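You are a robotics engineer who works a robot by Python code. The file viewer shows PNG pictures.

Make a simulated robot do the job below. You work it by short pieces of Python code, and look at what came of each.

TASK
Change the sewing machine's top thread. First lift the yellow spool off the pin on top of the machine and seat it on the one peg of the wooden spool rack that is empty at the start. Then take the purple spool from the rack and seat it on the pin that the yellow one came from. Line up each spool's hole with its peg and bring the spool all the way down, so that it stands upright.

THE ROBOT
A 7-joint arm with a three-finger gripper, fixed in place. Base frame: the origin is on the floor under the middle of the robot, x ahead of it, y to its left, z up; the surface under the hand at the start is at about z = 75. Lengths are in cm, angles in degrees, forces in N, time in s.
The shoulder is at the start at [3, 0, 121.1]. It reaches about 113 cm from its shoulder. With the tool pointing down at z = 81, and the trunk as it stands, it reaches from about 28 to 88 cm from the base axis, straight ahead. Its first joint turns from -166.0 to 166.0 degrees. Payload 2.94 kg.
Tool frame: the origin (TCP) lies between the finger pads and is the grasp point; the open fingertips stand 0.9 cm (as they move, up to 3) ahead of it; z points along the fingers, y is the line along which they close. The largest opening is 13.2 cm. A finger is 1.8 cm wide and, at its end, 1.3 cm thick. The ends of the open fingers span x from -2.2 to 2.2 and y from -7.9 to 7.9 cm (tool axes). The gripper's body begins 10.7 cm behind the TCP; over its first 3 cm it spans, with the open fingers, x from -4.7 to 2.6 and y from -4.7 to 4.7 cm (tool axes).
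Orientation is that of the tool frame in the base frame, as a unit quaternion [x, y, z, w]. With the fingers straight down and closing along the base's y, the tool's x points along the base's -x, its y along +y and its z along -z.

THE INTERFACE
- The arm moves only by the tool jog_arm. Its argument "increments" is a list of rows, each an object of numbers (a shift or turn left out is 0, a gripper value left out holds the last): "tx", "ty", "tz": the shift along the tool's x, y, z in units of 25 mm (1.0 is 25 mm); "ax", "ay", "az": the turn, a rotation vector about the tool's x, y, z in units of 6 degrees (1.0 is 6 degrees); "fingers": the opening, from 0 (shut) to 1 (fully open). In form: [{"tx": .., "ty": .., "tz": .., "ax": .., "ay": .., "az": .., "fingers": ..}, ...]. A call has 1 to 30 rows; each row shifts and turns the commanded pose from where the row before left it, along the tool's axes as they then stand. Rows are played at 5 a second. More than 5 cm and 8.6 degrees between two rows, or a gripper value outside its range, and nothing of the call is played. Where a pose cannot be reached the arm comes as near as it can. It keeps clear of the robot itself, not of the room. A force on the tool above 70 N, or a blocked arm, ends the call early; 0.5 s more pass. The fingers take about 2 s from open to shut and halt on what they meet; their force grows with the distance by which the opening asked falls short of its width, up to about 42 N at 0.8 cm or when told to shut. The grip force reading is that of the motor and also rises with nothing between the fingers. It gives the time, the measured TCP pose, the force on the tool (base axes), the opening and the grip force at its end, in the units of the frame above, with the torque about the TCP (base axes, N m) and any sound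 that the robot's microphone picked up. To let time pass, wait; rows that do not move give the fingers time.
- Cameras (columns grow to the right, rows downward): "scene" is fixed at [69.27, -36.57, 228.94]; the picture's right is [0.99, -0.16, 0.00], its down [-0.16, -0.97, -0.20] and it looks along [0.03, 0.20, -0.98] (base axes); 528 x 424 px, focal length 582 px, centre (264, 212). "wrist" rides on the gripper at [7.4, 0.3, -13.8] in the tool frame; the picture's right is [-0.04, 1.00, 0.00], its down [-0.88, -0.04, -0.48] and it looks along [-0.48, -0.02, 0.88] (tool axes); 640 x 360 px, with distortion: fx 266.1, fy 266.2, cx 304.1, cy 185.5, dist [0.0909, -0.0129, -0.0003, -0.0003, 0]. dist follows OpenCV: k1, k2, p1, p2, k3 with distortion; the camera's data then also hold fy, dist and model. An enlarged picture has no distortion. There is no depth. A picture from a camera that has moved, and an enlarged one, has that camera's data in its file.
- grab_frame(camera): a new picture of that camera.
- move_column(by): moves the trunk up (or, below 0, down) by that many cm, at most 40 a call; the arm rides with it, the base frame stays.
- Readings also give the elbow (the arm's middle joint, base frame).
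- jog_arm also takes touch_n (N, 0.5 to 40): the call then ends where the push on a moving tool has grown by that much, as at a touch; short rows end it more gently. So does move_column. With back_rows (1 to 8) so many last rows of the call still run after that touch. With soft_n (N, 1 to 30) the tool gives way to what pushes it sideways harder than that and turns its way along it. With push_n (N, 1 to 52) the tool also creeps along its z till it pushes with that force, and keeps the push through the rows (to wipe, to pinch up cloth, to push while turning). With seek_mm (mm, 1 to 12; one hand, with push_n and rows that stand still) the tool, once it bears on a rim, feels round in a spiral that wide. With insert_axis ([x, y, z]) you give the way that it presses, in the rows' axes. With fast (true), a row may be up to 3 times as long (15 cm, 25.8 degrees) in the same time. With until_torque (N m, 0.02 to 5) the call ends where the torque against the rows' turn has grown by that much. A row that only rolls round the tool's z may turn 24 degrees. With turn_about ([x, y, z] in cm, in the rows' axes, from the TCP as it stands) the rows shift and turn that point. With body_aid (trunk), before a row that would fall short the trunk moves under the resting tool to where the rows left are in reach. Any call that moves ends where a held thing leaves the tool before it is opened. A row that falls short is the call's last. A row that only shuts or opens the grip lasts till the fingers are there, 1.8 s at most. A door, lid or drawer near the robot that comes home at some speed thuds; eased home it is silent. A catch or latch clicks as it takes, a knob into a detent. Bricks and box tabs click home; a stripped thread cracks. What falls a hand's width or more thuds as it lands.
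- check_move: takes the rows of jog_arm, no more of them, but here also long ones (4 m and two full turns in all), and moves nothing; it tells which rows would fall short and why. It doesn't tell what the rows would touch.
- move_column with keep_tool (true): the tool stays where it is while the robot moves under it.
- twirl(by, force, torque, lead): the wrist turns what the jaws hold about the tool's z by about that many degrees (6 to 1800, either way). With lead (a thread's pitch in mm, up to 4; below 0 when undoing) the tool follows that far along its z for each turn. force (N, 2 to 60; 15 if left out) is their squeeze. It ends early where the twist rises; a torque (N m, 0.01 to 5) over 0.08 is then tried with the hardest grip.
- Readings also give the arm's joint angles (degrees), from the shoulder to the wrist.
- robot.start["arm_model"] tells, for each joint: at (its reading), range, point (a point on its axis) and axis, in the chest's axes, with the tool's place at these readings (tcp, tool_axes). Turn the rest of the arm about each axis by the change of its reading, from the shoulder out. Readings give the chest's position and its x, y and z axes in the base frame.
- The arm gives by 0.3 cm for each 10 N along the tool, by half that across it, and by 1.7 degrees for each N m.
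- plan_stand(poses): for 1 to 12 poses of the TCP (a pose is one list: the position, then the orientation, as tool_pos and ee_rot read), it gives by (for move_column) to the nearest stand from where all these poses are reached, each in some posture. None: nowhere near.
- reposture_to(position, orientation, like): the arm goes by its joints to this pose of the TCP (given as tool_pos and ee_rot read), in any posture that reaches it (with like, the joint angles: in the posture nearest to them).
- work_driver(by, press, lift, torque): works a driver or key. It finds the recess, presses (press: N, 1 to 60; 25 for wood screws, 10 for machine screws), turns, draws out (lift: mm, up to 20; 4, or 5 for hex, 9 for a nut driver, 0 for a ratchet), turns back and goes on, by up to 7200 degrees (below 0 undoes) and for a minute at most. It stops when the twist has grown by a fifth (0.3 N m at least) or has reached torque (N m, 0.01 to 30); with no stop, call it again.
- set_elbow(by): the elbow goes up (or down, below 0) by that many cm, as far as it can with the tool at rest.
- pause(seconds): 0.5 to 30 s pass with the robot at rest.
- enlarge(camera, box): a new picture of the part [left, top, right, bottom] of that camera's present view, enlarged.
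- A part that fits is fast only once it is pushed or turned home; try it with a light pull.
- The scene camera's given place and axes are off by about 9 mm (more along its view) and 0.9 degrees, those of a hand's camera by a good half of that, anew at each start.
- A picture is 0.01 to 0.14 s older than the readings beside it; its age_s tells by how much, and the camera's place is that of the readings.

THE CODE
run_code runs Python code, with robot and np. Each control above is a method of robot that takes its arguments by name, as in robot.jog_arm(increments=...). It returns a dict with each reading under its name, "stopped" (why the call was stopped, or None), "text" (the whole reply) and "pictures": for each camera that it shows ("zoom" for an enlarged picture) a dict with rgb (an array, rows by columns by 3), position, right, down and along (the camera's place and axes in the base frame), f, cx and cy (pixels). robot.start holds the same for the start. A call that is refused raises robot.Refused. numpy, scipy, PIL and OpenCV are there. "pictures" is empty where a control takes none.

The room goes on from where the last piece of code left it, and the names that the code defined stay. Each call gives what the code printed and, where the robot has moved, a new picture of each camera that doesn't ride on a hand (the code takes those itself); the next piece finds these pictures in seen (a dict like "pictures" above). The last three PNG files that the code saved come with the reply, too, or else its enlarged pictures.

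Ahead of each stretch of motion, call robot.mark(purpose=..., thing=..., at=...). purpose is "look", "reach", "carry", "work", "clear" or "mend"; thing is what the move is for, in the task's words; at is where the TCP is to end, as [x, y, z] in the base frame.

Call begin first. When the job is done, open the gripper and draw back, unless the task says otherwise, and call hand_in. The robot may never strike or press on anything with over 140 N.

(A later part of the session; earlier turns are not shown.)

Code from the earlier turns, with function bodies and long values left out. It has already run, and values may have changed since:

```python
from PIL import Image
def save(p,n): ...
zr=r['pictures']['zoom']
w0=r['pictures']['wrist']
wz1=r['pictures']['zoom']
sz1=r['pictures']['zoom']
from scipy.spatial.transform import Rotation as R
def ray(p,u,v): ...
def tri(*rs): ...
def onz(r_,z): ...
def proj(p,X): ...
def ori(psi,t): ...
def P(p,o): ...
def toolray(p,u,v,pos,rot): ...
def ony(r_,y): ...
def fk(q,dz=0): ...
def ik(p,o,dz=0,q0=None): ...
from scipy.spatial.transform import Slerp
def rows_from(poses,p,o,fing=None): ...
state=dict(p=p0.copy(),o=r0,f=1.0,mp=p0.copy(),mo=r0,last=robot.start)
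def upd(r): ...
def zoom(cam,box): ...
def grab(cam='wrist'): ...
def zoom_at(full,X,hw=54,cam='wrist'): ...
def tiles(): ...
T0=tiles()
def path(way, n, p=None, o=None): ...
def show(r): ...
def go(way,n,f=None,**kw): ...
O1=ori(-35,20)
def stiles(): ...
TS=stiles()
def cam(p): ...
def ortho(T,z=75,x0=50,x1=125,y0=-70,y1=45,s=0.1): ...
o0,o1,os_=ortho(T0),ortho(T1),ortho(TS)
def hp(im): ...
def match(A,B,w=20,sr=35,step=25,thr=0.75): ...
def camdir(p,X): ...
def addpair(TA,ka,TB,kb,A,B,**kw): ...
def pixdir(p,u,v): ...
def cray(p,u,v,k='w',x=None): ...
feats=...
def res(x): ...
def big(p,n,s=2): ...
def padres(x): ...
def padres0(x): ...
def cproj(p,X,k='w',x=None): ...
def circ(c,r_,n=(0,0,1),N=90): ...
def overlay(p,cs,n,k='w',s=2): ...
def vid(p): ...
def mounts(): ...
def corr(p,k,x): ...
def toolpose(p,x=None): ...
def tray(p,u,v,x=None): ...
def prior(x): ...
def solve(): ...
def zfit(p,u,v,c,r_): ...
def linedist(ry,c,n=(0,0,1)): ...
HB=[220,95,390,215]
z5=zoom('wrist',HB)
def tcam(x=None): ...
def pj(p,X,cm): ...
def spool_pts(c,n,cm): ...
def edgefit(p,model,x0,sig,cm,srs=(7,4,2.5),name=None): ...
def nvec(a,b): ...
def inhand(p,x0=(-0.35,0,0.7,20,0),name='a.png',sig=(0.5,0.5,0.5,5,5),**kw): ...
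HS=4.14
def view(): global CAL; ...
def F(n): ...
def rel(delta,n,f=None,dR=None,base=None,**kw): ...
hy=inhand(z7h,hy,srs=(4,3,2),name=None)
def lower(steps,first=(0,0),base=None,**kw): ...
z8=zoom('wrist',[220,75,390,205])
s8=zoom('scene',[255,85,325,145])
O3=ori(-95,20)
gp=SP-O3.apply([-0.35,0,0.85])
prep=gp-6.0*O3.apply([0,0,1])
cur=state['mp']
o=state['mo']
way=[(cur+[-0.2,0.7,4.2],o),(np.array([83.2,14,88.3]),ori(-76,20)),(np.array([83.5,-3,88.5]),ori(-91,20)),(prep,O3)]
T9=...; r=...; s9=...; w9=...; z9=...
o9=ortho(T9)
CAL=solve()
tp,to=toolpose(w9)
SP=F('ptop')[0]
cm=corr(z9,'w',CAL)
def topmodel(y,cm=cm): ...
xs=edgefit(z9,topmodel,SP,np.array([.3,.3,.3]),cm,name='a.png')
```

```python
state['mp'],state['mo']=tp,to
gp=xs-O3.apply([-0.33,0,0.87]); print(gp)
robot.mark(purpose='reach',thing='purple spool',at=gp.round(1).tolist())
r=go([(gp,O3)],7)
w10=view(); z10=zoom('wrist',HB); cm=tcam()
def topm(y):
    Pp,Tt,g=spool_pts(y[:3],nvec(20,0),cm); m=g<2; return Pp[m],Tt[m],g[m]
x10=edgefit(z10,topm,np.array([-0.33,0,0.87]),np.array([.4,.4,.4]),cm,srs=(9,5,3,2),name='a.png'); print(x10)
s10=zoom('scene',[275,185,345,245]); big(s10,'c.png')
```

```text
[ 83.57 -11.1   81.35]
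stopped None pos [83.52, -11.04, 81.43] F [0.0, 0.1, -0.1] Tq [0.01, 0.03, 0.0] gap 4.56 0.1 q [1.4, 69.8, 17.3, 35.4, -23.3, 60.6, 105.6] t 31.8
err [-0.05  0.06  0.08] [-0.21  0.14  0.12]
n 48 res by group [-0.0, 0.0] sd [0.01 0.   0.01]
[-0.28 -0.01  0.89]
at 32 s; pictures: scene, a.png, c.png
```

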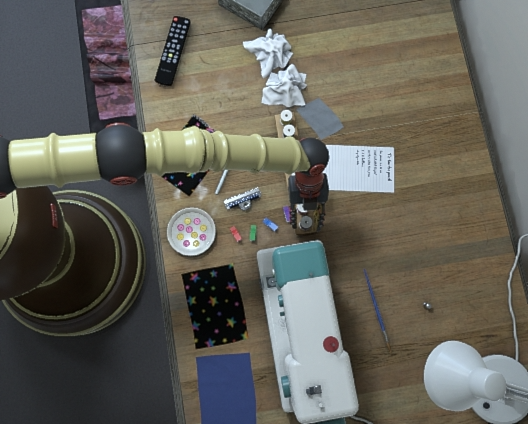

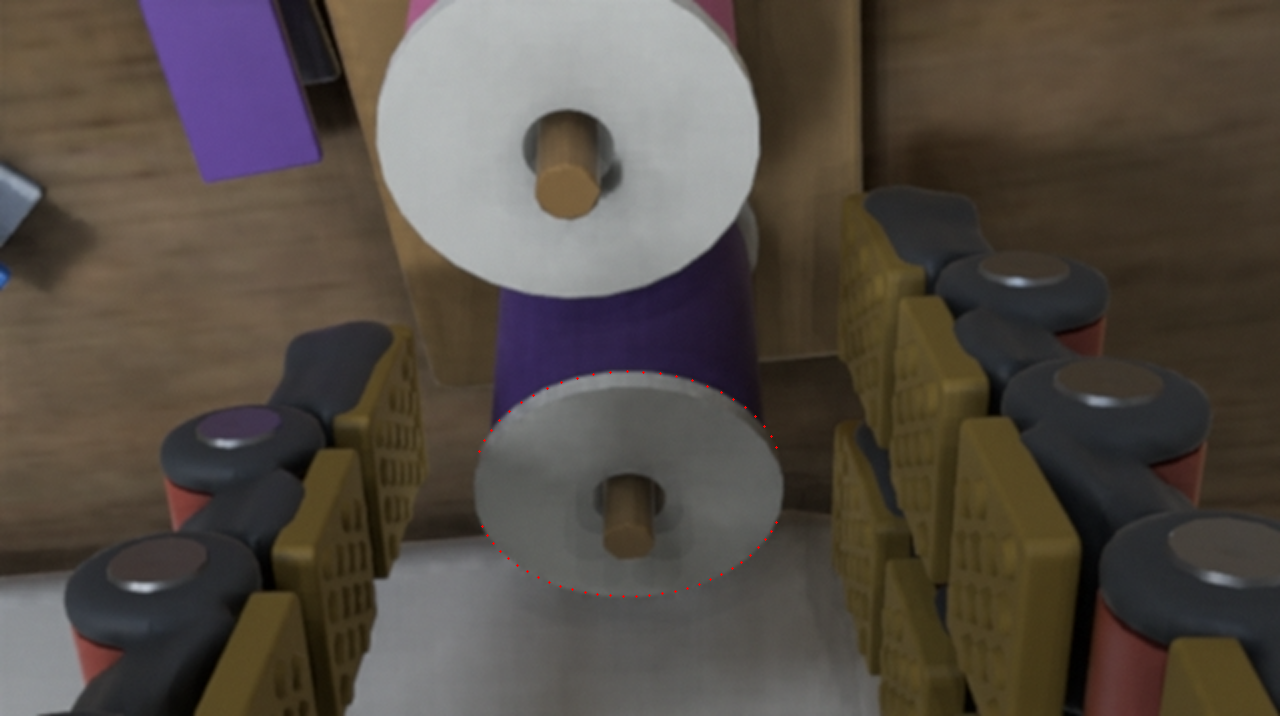

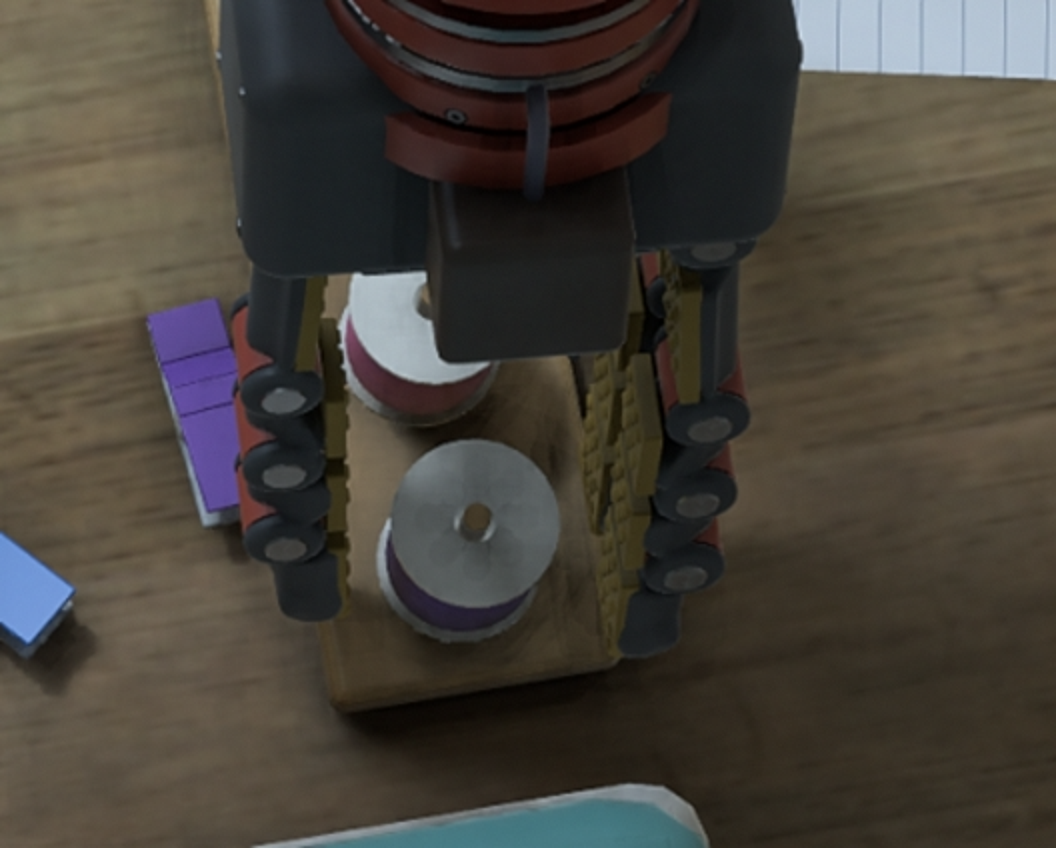

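```python
r=robot.jog_arm(increments=[dict(fingers=0.17),dict(),dict()]); upd(r); show(r)
if 2.8<r['finger_gap']<3.2 and r['finger_force']>20 and np.linalg.norm(r['ft_force'])<4:
    robot.mark(purpose='carry',thing='purple spool',at=[81.1,-41.7,108.3])
    r=rel([0,0,6.5],9,base=O3,touch_n=8)
w11=view(); z11=zoom('wrist',HB); hp_=inhand(z11,hy,srs=(7,4,3,2),name='a.png')
s11=zoom('scene',[275,180,345,240]); big(s11,'c.png')
```

```text
stopped None pos [83.67, -11.19, 81.26] F [-0.6, 0.4, 0.3] Tq [0.0, 0.03, 0.0] gap 2.99 31.0 q [1.3, 70.1, 17.1, 35.1, -23.2, 60.9, 105.6] t 33.4
stopped stopped in row 8: the held thing left the tool; the commanded pose is now the measured one pos [83.64, -11.13, 86.4] F [-0.3, 0.3, 0.4] Tq [0.01, 0.02, -0.03] gap 2.25 0.2 q [1.3, 64.6, 17.6, 38.3, -22.9, 62.6, 104.8] t 36.3
moved [-0.03  0.06  5.14]
n 30 res by group [-0.08, 0.28, -0.1] sd [0.01 0.   0.02 0.2  0.12]
top [-0.37 -0.02  0.85] angles [18.62 -0.01] bottom [ 0.95 -0.02  4.78]
at 36 s; pictures: scene, a.png, c.png
```

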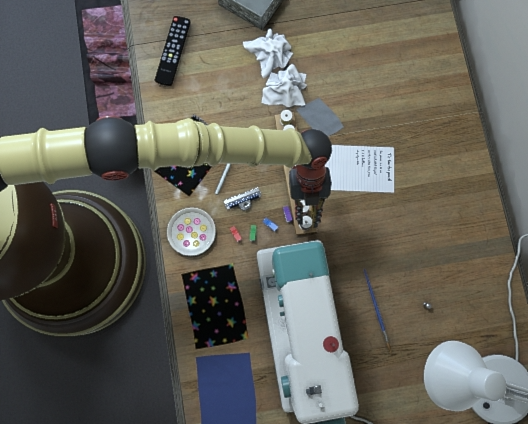

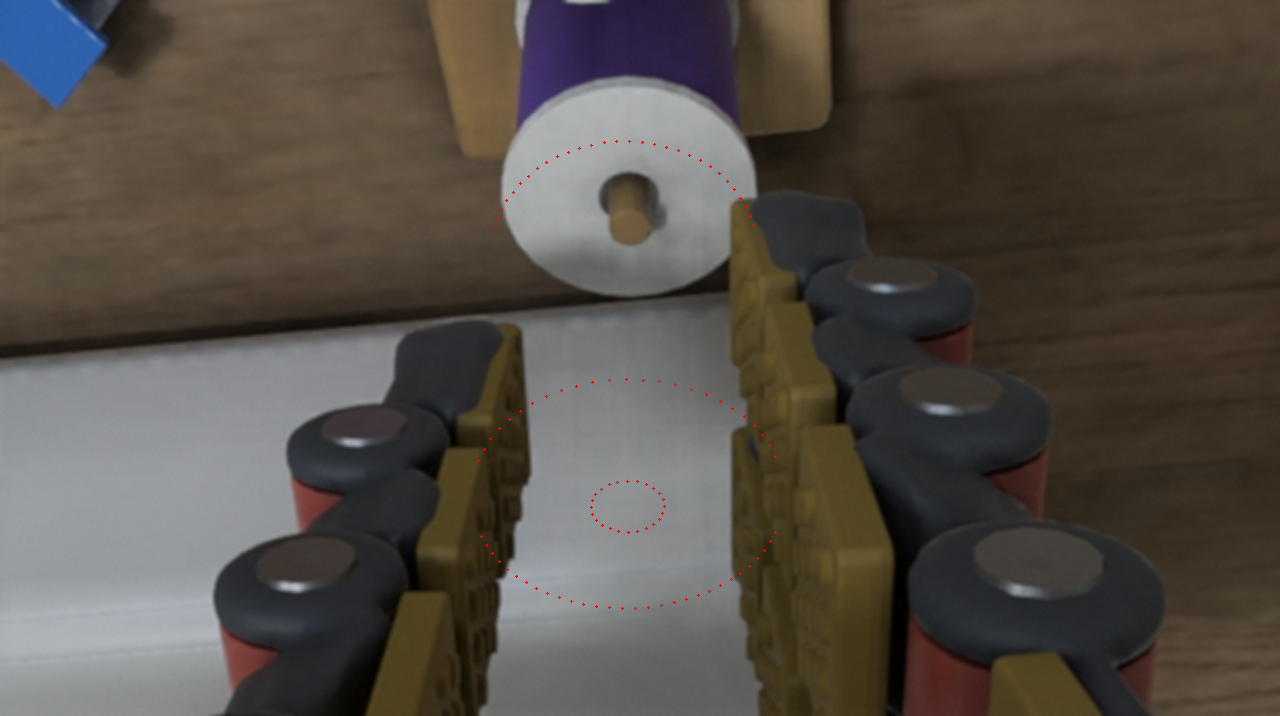

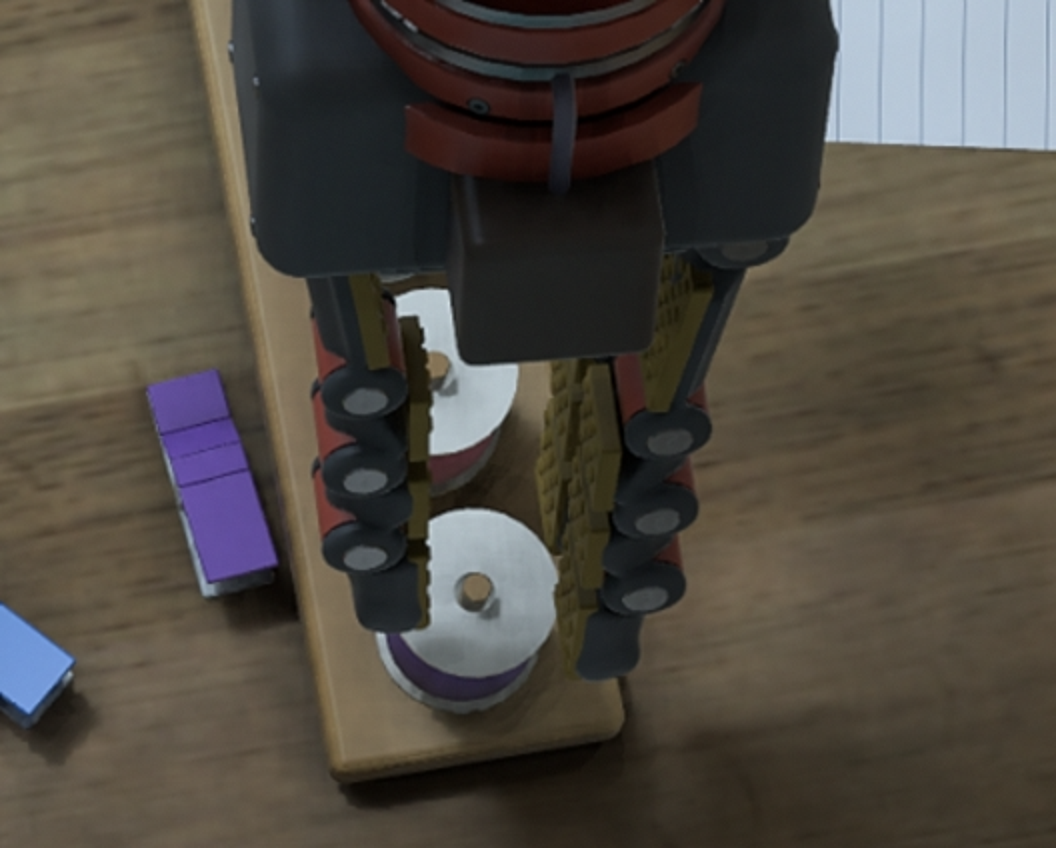

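```python
print(r['text'])
save(w11,'a.png'); T11=tiles()
z11b=zoom_at(w11,SP-[0,0,1],70); cm=corr(z11b,'w',CAL)
xs2=edgefit(z11b,lambda y:topmodel(y,cm),xs,np.array([.3,.3,.3]),cm,name='b.png'); print(xs,xs2,toolpose(w11)[0],np.degrees((toolpose(w11)[1]*O3.inv()).as_rotvec()))
for w in (w9,w10,w11): print(toolpose(w)[0],w['tp'])
zr2=zoom('scene',[250,100,350,245]); Image.fromarray(np.hstack([zr['rgb'],zr2['rgb']])).save('c.png')
```

```text
time_s: 36.3
tool_pos: [83.64, -11.13, 86.4]
ee_rot: [0.725, 0.666, -0.13, 0.118]
ft_force: [-0.3, 0.3, 0.4]
torque: [0.01, 0.02, -0.03]
finger_gap: 2.25
finger_force: 0.2
joint angles: [1.3, 64.6, 17.6, 38.3, -22.9, 62.6, 104.8]
elbow: [45.91, -0.92, 129.7]
joints allow a turn about the tool's z of: [70.0, -270.0]
trunk travel left (down, up): [-27.5, 26.5]
chest position: [1.01, -0.0, 121.09]
chest axes: [[1.0, 0.0, -0.0075], [0.0, 1.0, -0.0006], [0.0075, 0.0006, 1.0]]
stopped in row 8: the held thing left the tool; the commanded pose is now the measured one
n 52 res by group [-0.03, -0.02] sd [0.   0.01 0.01]
[ 83.52 -11.7   80.65] [ 83.45 -11.66  80.5 ] [ 83.48 -11.03  86.26] [-0.31  0.3   0.12]
[83.87 -9.13 86.73] [83.88 -9.19 86.78]
[ 83.5  -11.06  81.29] [ 83.52 -11.04  81.43]
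[ 83.48 -11.03  86.26] [ 83.64 -11.13  86.4 ]
at 36 s; pictures: a.png, b.png, c.png
```

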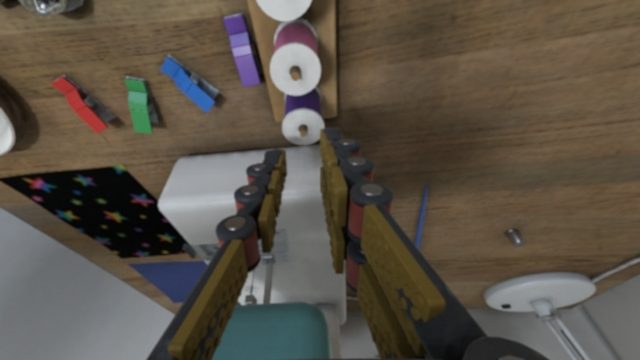

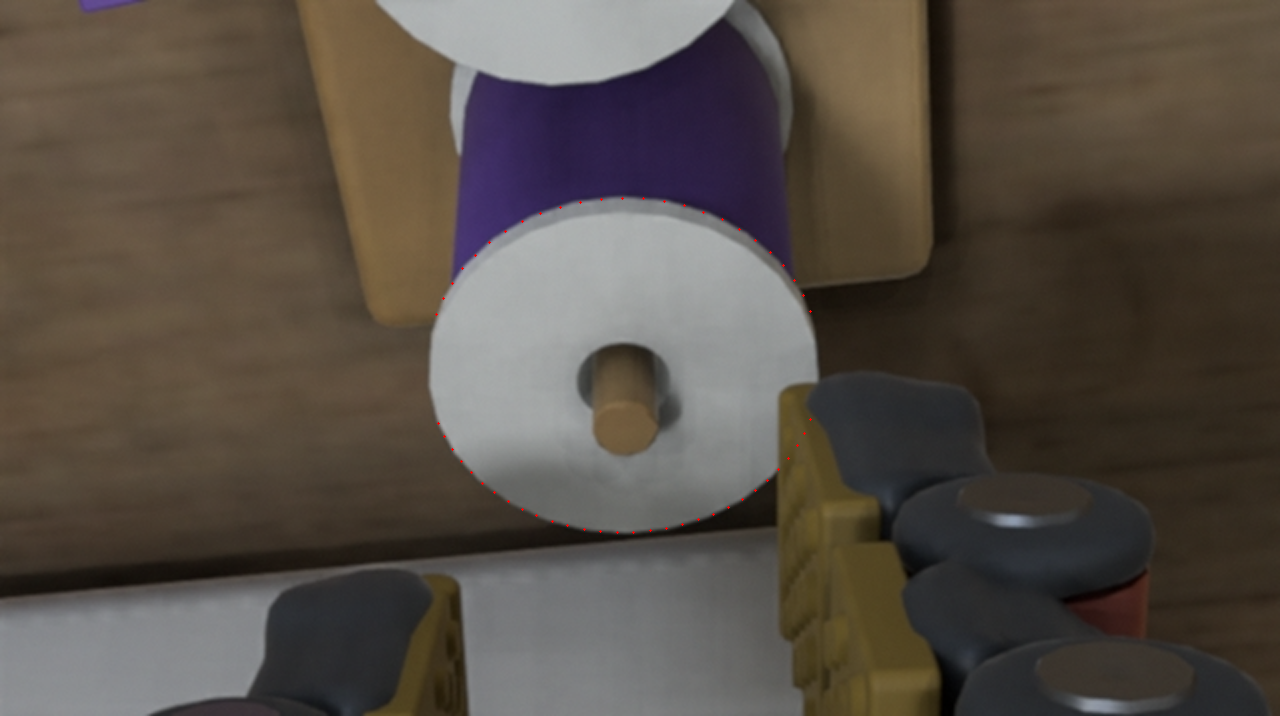

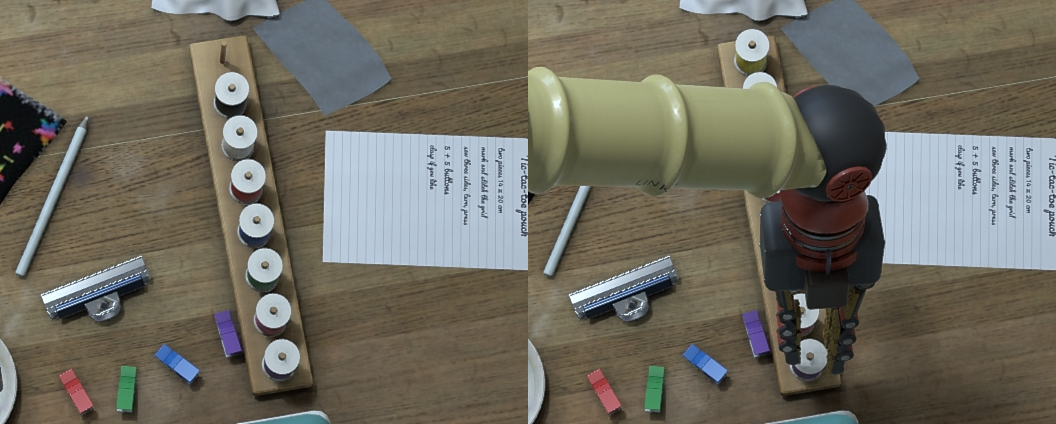

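```python
def onx(r_,x):
    o,d=r_; return o+d*(x-o[0])/d[0]
for nm,uv,x in (('thumb tip',(488,327),0.87),('thumb rear',(463,419),0.87),('thumb mid front',(448,450),0.87),('finger tip',(768,198),2.17),('finger rear',(800,272),2.17),('finger mid front',(806,302),2.17)):
    print(nm,onx(tray(z5,uv[0]/2,uv[1]/2),x))
o11=ortho(T11); addpair(T11,'w',TS,'s',o11,os_,thr=0.7,step=20); addpair(T11,'w',T9,'w',o11,o9,thr=0.8,step=25)
feats['ppeg'].append((z11b,'w',625/2,428/2))
CAL=solve(); tp,to=toolpose(w11); cm=corr(z11b,'w',CAL)
xs2=edgefit(z11b,lambda y:topmodel(y,cm),xs2,np.array([.3,.3,.3]),cm); print(xs2,F('ppeg'),tp)
```

```text
thumb tip [ 0.87 -1.47  2.71]
thumb rear [ 0.87 -1.51  0.3 ]
thumb mid front [ 0.87 -1.59 -0.38]
finger tip [2.17 1.51 2.74]
finger rear [2.17 1.62 0.39]
finger mid front [ 2.17  1.6  -0.39]
164 [1.19 0.63]
172 [ 0.17 -0.17]
[-0.03  0.29  0.51  0.25  0.4  -0.59 -0.91  0.05  0.58 -0.19  0.09  0.54
 74.98  0.86  1.3   0.11  2.74  0.32 -0.39 -2.32 -1.97] 
sd [0.02 0.06 0.1  0.05 0.06 0.06 0.12 0.11 0.17 0.04 0.05 0.06 0.11] 
 [[-0.01 -0.07  0.04 -0.05 -0.02  0.12]
 [ 0.11  0.06 -0.04 -0.03 -0.08 -0.04]
 [-0.1  -0.08 -0.03  0.04 -0.04 -0.01]
 [ 0.04  0.05  0.02  0.02 -0.01  0.02]
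 [ 0.01  0.03  0.01  0.03 -0.05  0.04]
 [-0.02  0.02  0.07  0.   -0.04  0.03]
 [-0.08 -0.04 -0.   -0.01 -0.07 -0.1 ]
 [ 0.03  0.02  0.07 -0.07 -0.02 -0.04]
 [-0.04 -0.02  0.01 -0.06 -0.04 -0.03]
 [-0.07 -0.02  0.04  0.02  0.01  0.01]
 [ 0.01  0.01  0.05 -0.02 -0.01  0.01]
 [ 0.06 -0.04  0.16  0.06  0.01  0.  ]] med 0.16246753671049774
n 52 res by group [-0.07, 0.06] sd [0.   0.01 0.01]
[ 83.51 -11.69  80.64] (array([ 83.52, -11.79,  81.13]), array([0.05, 0.  , 0.04, 0.01])) [ 83.55 -11.06  86.41]
at 36 s; pictures: none, as the robot has not moved
```

```python
gp=xs2-O3.apply([-0.55,0,-0.13]); print(gp)
robot.mark(purpose='mend',thing='purple spool',at=gp.round(1).tolist())
fr=np.array([0.01,0.04,0.10,0.19,0.31,0.45,0.6,0.74,0.86,0.95,1.0]); sl=Slerp([0,1],R.concatenate([to,O3]))
poses=[(tp+f*(gp-tp),sl(f)) for f in fr]
r=robot.jog_arm(increments=rows_from(poses,tp,to,0.33),touch_n=5); upd(r); show(r)
w12=view(); z12=zoom('wrist',[220,110,390,230]); cm=tcam()
x12=edgefit(z12,topm,np.array([-0.55,0,-0.13]),np.array([.4,.4,.4]),cm,srs=(9,5,3,2),name='a.png'); print(x12)
```

```text
[ 83.55 -11.22  80.33]
stopped None pos [83.42, -11.2, 80.31] F [-0.1, 0.6, 0.4] Tq [-0.01, 0.0, -0.01] gap 4.34 0.0 q [1.5, 70.7, 17.2, 35.0, -23.1, 59.9, 105.7] t 40.3
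n 52 res by group [-0.01, -0.03] sd [0.01 0.   0.01]
[-0.54  0.01 -0.13]
at 40 s; pictures: scene, a.png
```

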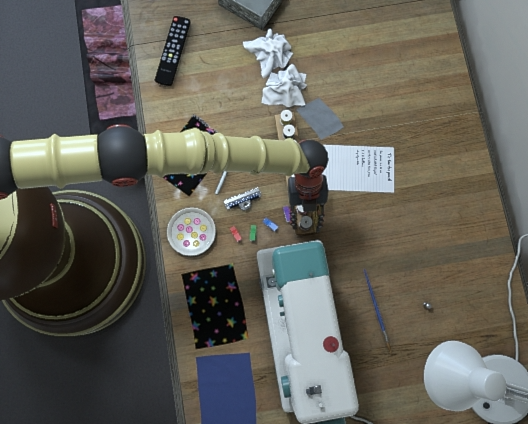

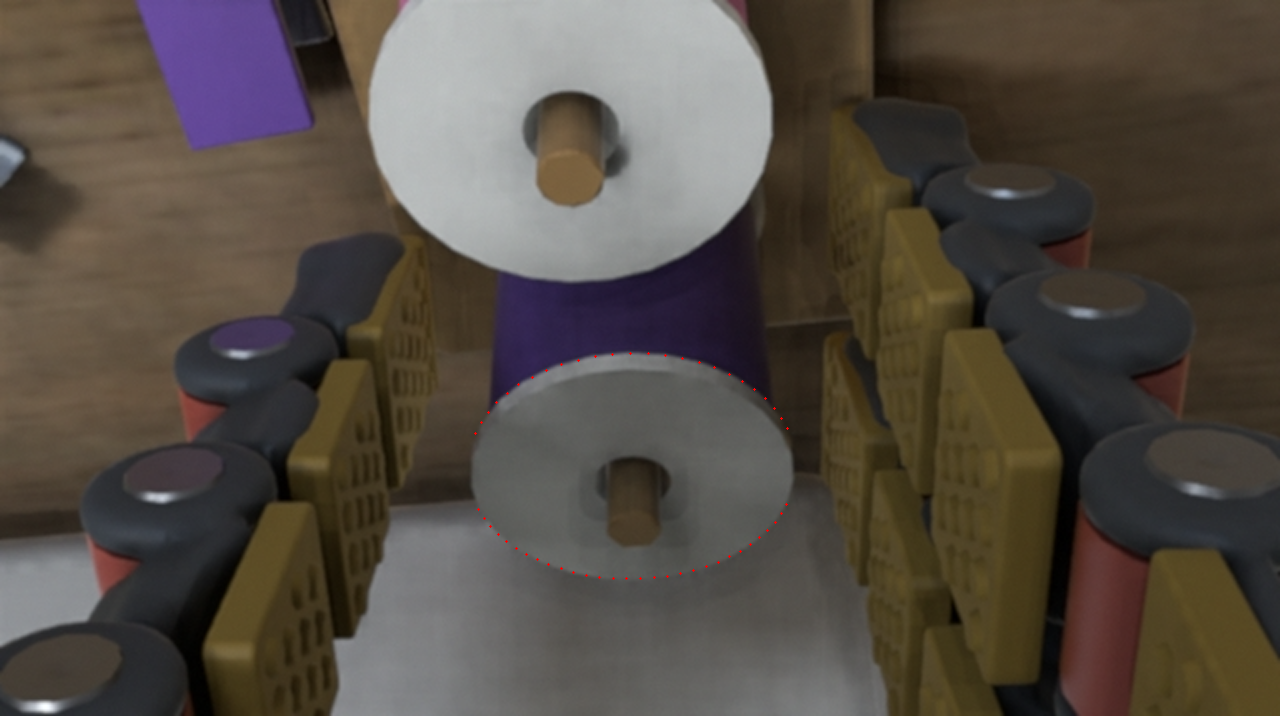

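```python
r=robot.jog_arm(increments=[dict(fingers=0.12),dict(),dict()]); upd(r); show(r)
z13=zoom('wrist',[220,110,390,230])
x13=edgefit(z13,topm,x12,np.array([.4,.4,.4]),tcam(),srs=(6,4,3,2),name='a.png'); print(x13)
s13=zoom('scene',[275,185,345,245]); big(s13,'c.png')
```

```text
stopped None pos [83.43, -11.23, 80.33] F [-0.4, 0.2, -1.1] Tq [-0.03, -0.01, -0.02] gap 2.96 42.4 q [1.5, 70.8, 17.1, 35.0, -23.1, 60.0, 105.6] t 42.2
n 49 res by group [-0.01, -0.09] sd [0.01 0.   0.01]
[-0.49  0.01 -0.15]
at 42 s; pictures: scene, a.png, c.png
```

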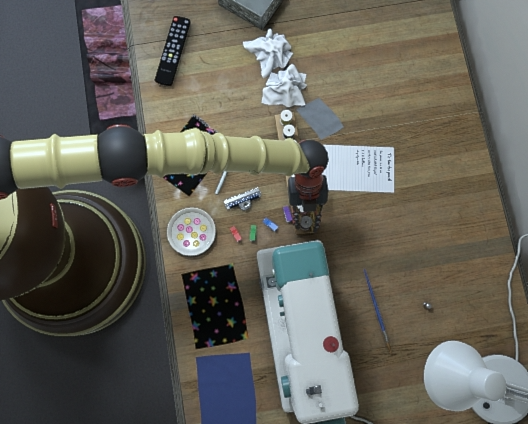

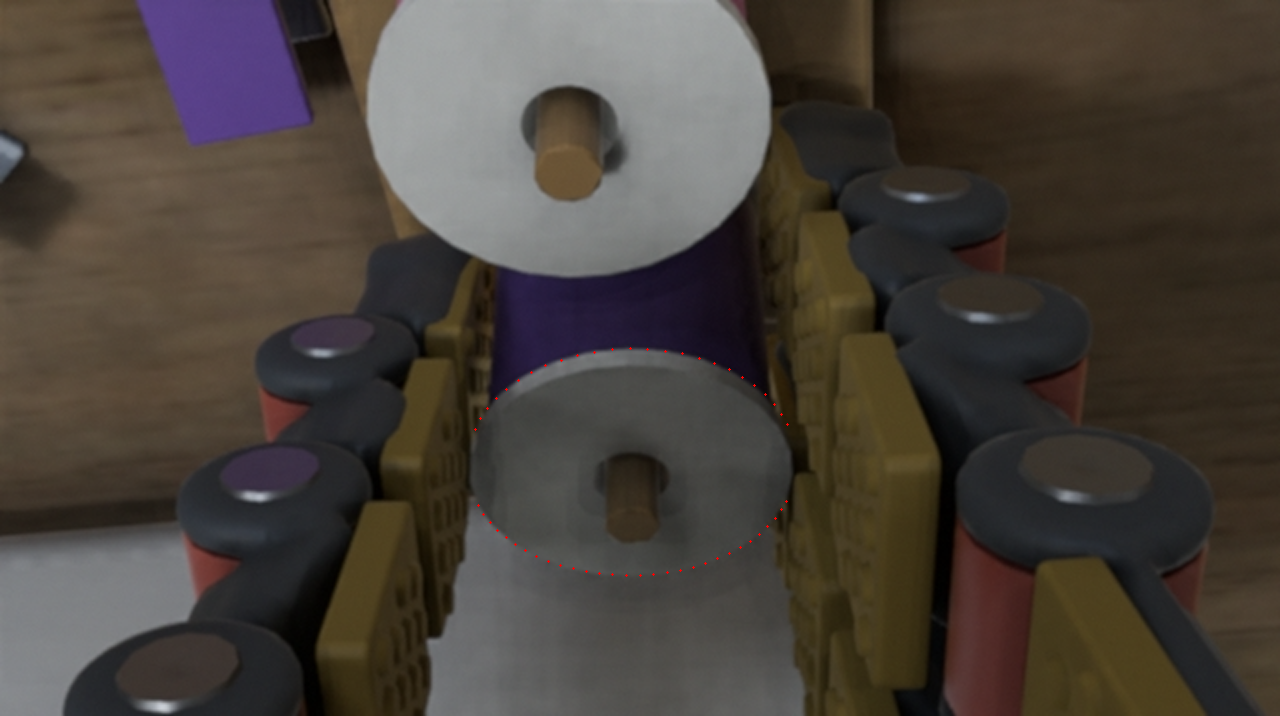

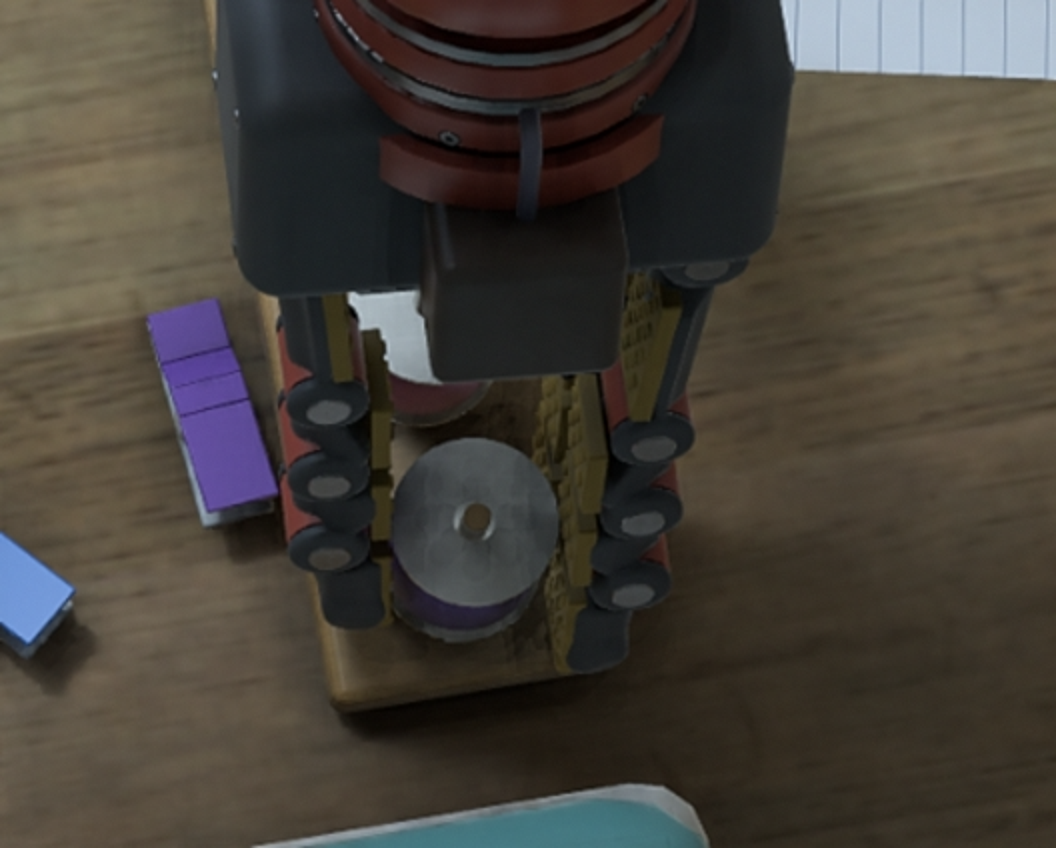

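```python
robot.mark(purpose='carry',thing='purple spool',at=[81.2,-41.8,107.3])
r=rel([0,0,3.0],6,base=O3,touch_n=6)
z14=zoom('wrist',HB); h14=inhand(z14,np.r_[x13,20,0],srs=(7,4,3,2),name='a.png')
s14=zoom('scene',[275,185,345,245]); big(s14,'c.png')
```

```text
stopped None pos [83.6, -11.22, 83.45] F [-0.4, -0.4, 0.1] Tq [0.0, -0.01, -0.02] gap 2.96 41.4 q [1.5, 67.5, 17.5, 36.8, -22.9, 61.0, 105.1] t 43.9
moved [0.17 0.01 3.12]
n 95 res by group [0.19, -0.18, 0.39, -0.0] sd [0.01 0.   0.01 0.05 0.06]
top [-0.54  0.   -0.06] angles [19.7  -0.19] bottom [0.86 0.01 3.84]
at 44 s; pictures: scene, a.png, c.png
```

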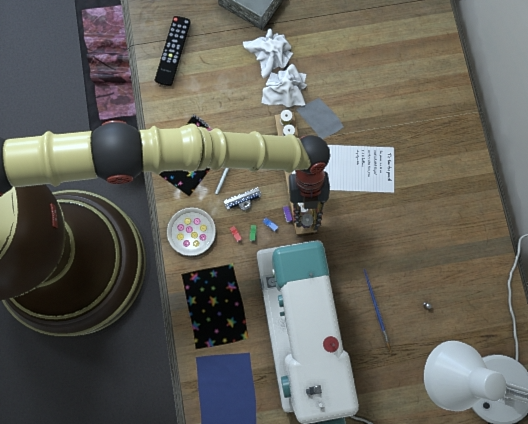

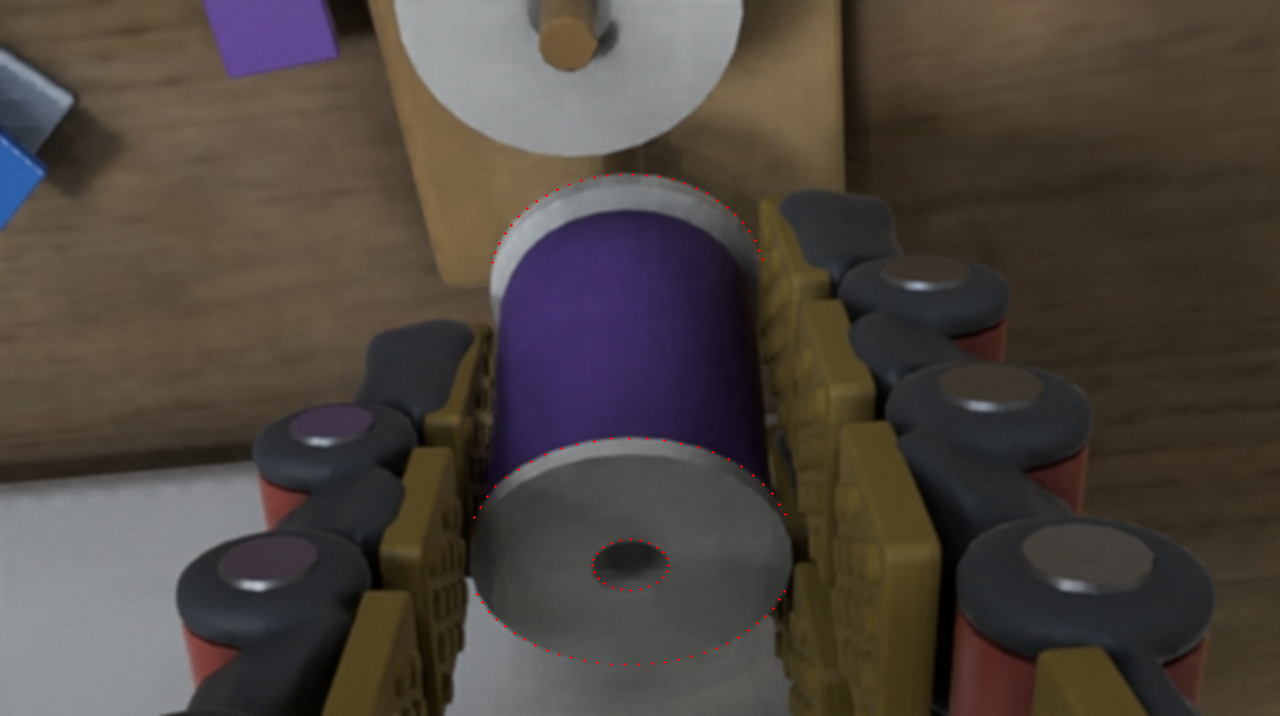

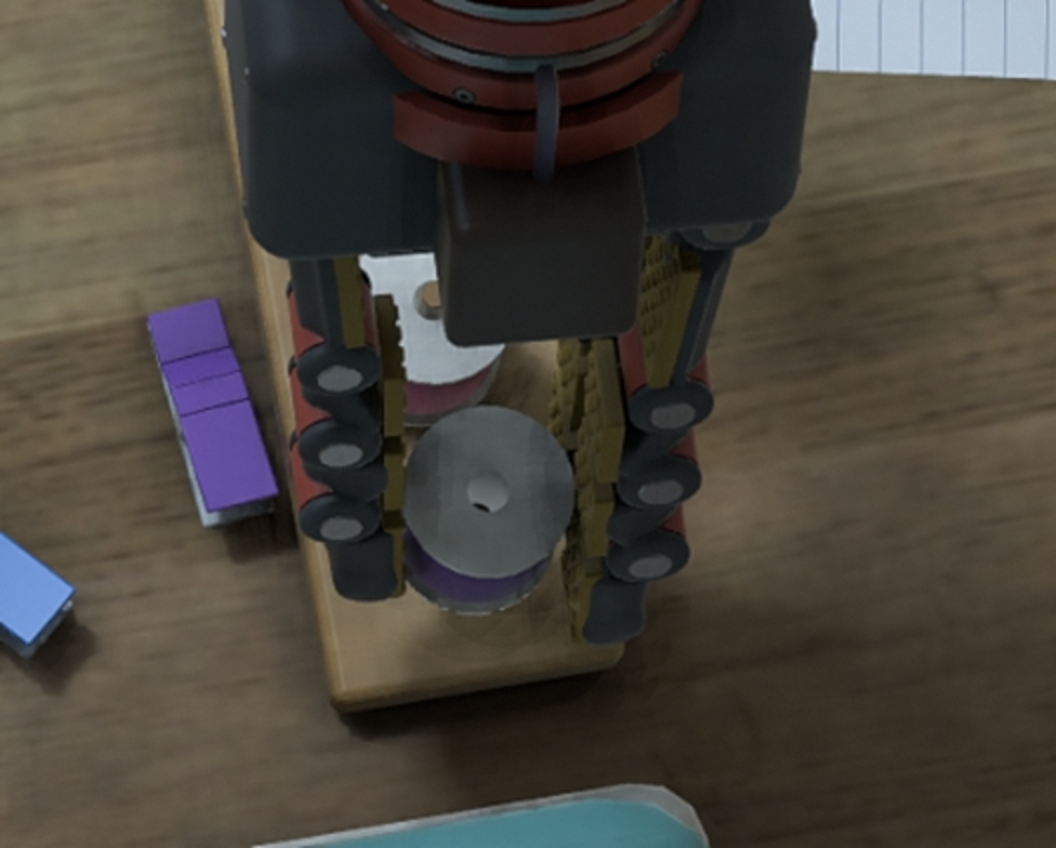

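```python
r=rel([0,0,3.6],6,base=O3,touch_n=6)
z15=zoom('wrist',HB); h15=inhand(z15,h14,srs=(7,4,3,2),name='a.png')
PIN=F('pin')[0]; botp=h15[:3]-HS*nvec(*h15[3:])
pre=PIN+[0,0,3.5]-O1.apply(botp); print(PIN,pre)
cur=state['mp']
way=[(cur+[-0.6,0.8,9],ori(-88,20)),(np.array([81.5,-11,108]),ori(-72,20)),(np.array([80.8,-20,115.3]),ori(-56,20)),(np.array([80.8,-33,116.3]),ori(-42,20)),(pre,O1)]
poses=path(way,27); print(np.array([p for p,o in poses]))
print(robot.check_move(increments=rows_from(poses,cur,state['mo']))['text'])
for pp,oo in way:
    q,e=ik(pp,oo); js=fk(q)[2]; print(q.round(0),round(e,2),np.linalg.norm(js[5]-js[1]).round(1))
# machine head's end and thread guide
print(onz(cray(w0,305,226),103.4),onz(cray(w0,305,165),103.4))
```

```text
stopped None pos [83.52, -11.23, 86.84] F [-0.1, 0.0, -0.1] Tq [-0.02, -0.04, -0.03] gap 2.96 42.3 q [1.5, 63.8, 17.7, 39.0, -22.6, 62.3, 104.5] t 46.0
moved [-0.08 -0.01  3.39]
n 108 res by group [0.19, -0.1, 0.1, 0.0] sd [0.   0.   0.01 0.05 0.06]
top [-0.53  0.   -0.07] angles [19.75 -0.16] bottom [0.86 0.01 3.83]
[ 81.55 -42.04 108.4 ] [ 81.13 -41.76 115.8 ]
[[ 83.48 -11.11  87.67]
 [ 83.42 -10.97  88.73]
 [ 83.35 -10.81  90.02]
 [ 83.25 -10.65  91.54]
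 [ 83.12 -10.51  93.28]
 [ 82.97 -10.44  95.21]
 [ 82.78 -10.44  97.36]
 [ 82.51 -10.49  99.78]
 [ 82.19 -10.58 102.37]
 [ 81.86 -10.73 104.96]
 [ 81.57 -10.93 107.35]
 [ 81.34 -11.54 109.51]
 [ 81.12 -13.37 111.72]
 [ 80.93 -15.95 113.66]
 [ 80.82 -18.71 114.97]
 [ 80.8  -21.19 115.48]
 [ 80.8  -23.72 115.79]
 [ 80.8  -26.31 116.03]
 [ 80.8  -28.84 116.19]
 [ 80.8  -31.21 116.28]
 [ 80.8  -33.36 116.3 ]
 [ 80.83 -35.3  116.26]
 [ 80.89 -37.04 116.19]
 [ 80.96 -38.57 116.09]
 [ 81.03 -39.87 115.99]
 [ 81.09 -40.93 115.88]
 [ 81.13 -41.76 115.8 ]]
every row is in reach
[  1.  56.  18.  43. -22.  64.  97.] 0.0 79.8
[  2.  41.  20.  52. -21.  62.  79.] 0.0 76.8
[ 10.  35.  18.  55. -17.  59.  53.] 0.0 76.4
[21. 40. 14. 50. -9. 57. 25.] 0.0 78.7
[27. 50.  8. 42. -3. 60.  9.] 0.0 82.1
[ 82.27 -20.52 103.4 ] [ 69.5  -20.15 103.4 ]
at 46 s; pictures: scene, a.png
```

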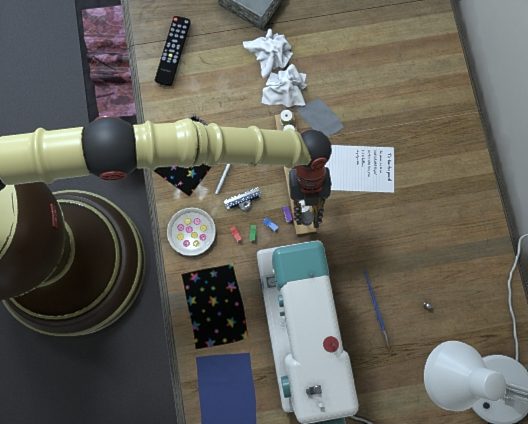

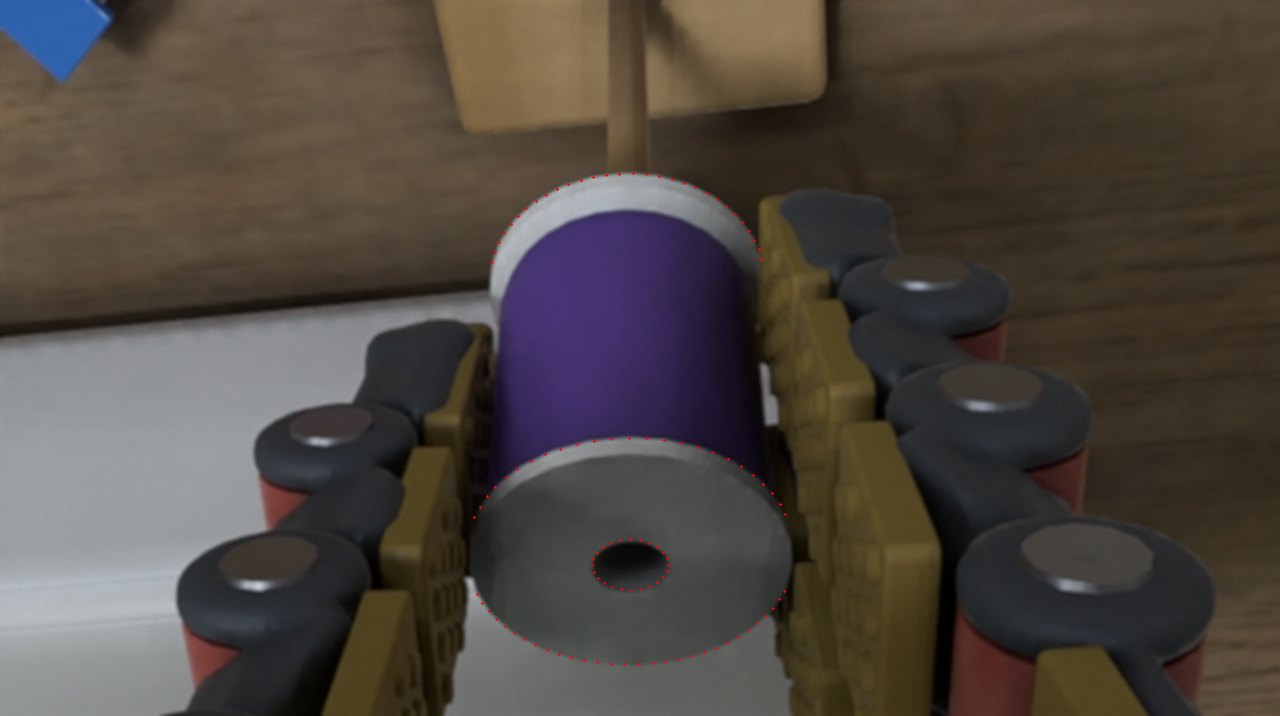

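```python
robot.mark(purpose='carry',thing='purple spool',at=[81.1,-41.8,107.3])
r=go(way,27)
w16=view(); T16=tiles(); save(w16,'a.png')
z16h=zoom('wrist',HB); h16=inhand(z16h,h15,srs=(5,4,3,2),name=None)
z16=zoom_at(w16,PIN-[0,0,2.0],62); overlay(z16,[circ(PIN,0.25,N=16),circ(PIN-[0,0,4.9],0.25,N=16)],'b.png')
s16=zoom('scene',[300,310,370,370]); big(s16,'c.png')
```

```text
stopped None pos [81.04, -41.85, 115.95] F [-0.1, 0.0, -0.4] Tq [0.0, -0.02, -0.02] gap 2.96 42.0 q [27.6, 46.2, 10.8, 43.8, -2.7, 59.1, 8.5] t 51.8
err [-0.09 -0.09  0.15] [ 0.13 -0.09 -0.08]
n 103 res by group [0.19, -0.19, -0.1, 0.0] sd [0.   0.   0.01 0.05 0.06]
top [-0.53 -0.   -0.07] angles [19.69 -0.24] bottom [0.86 0.01 3.83]
at 52 s; pictures: scene, a.png, b.png, c.png
```

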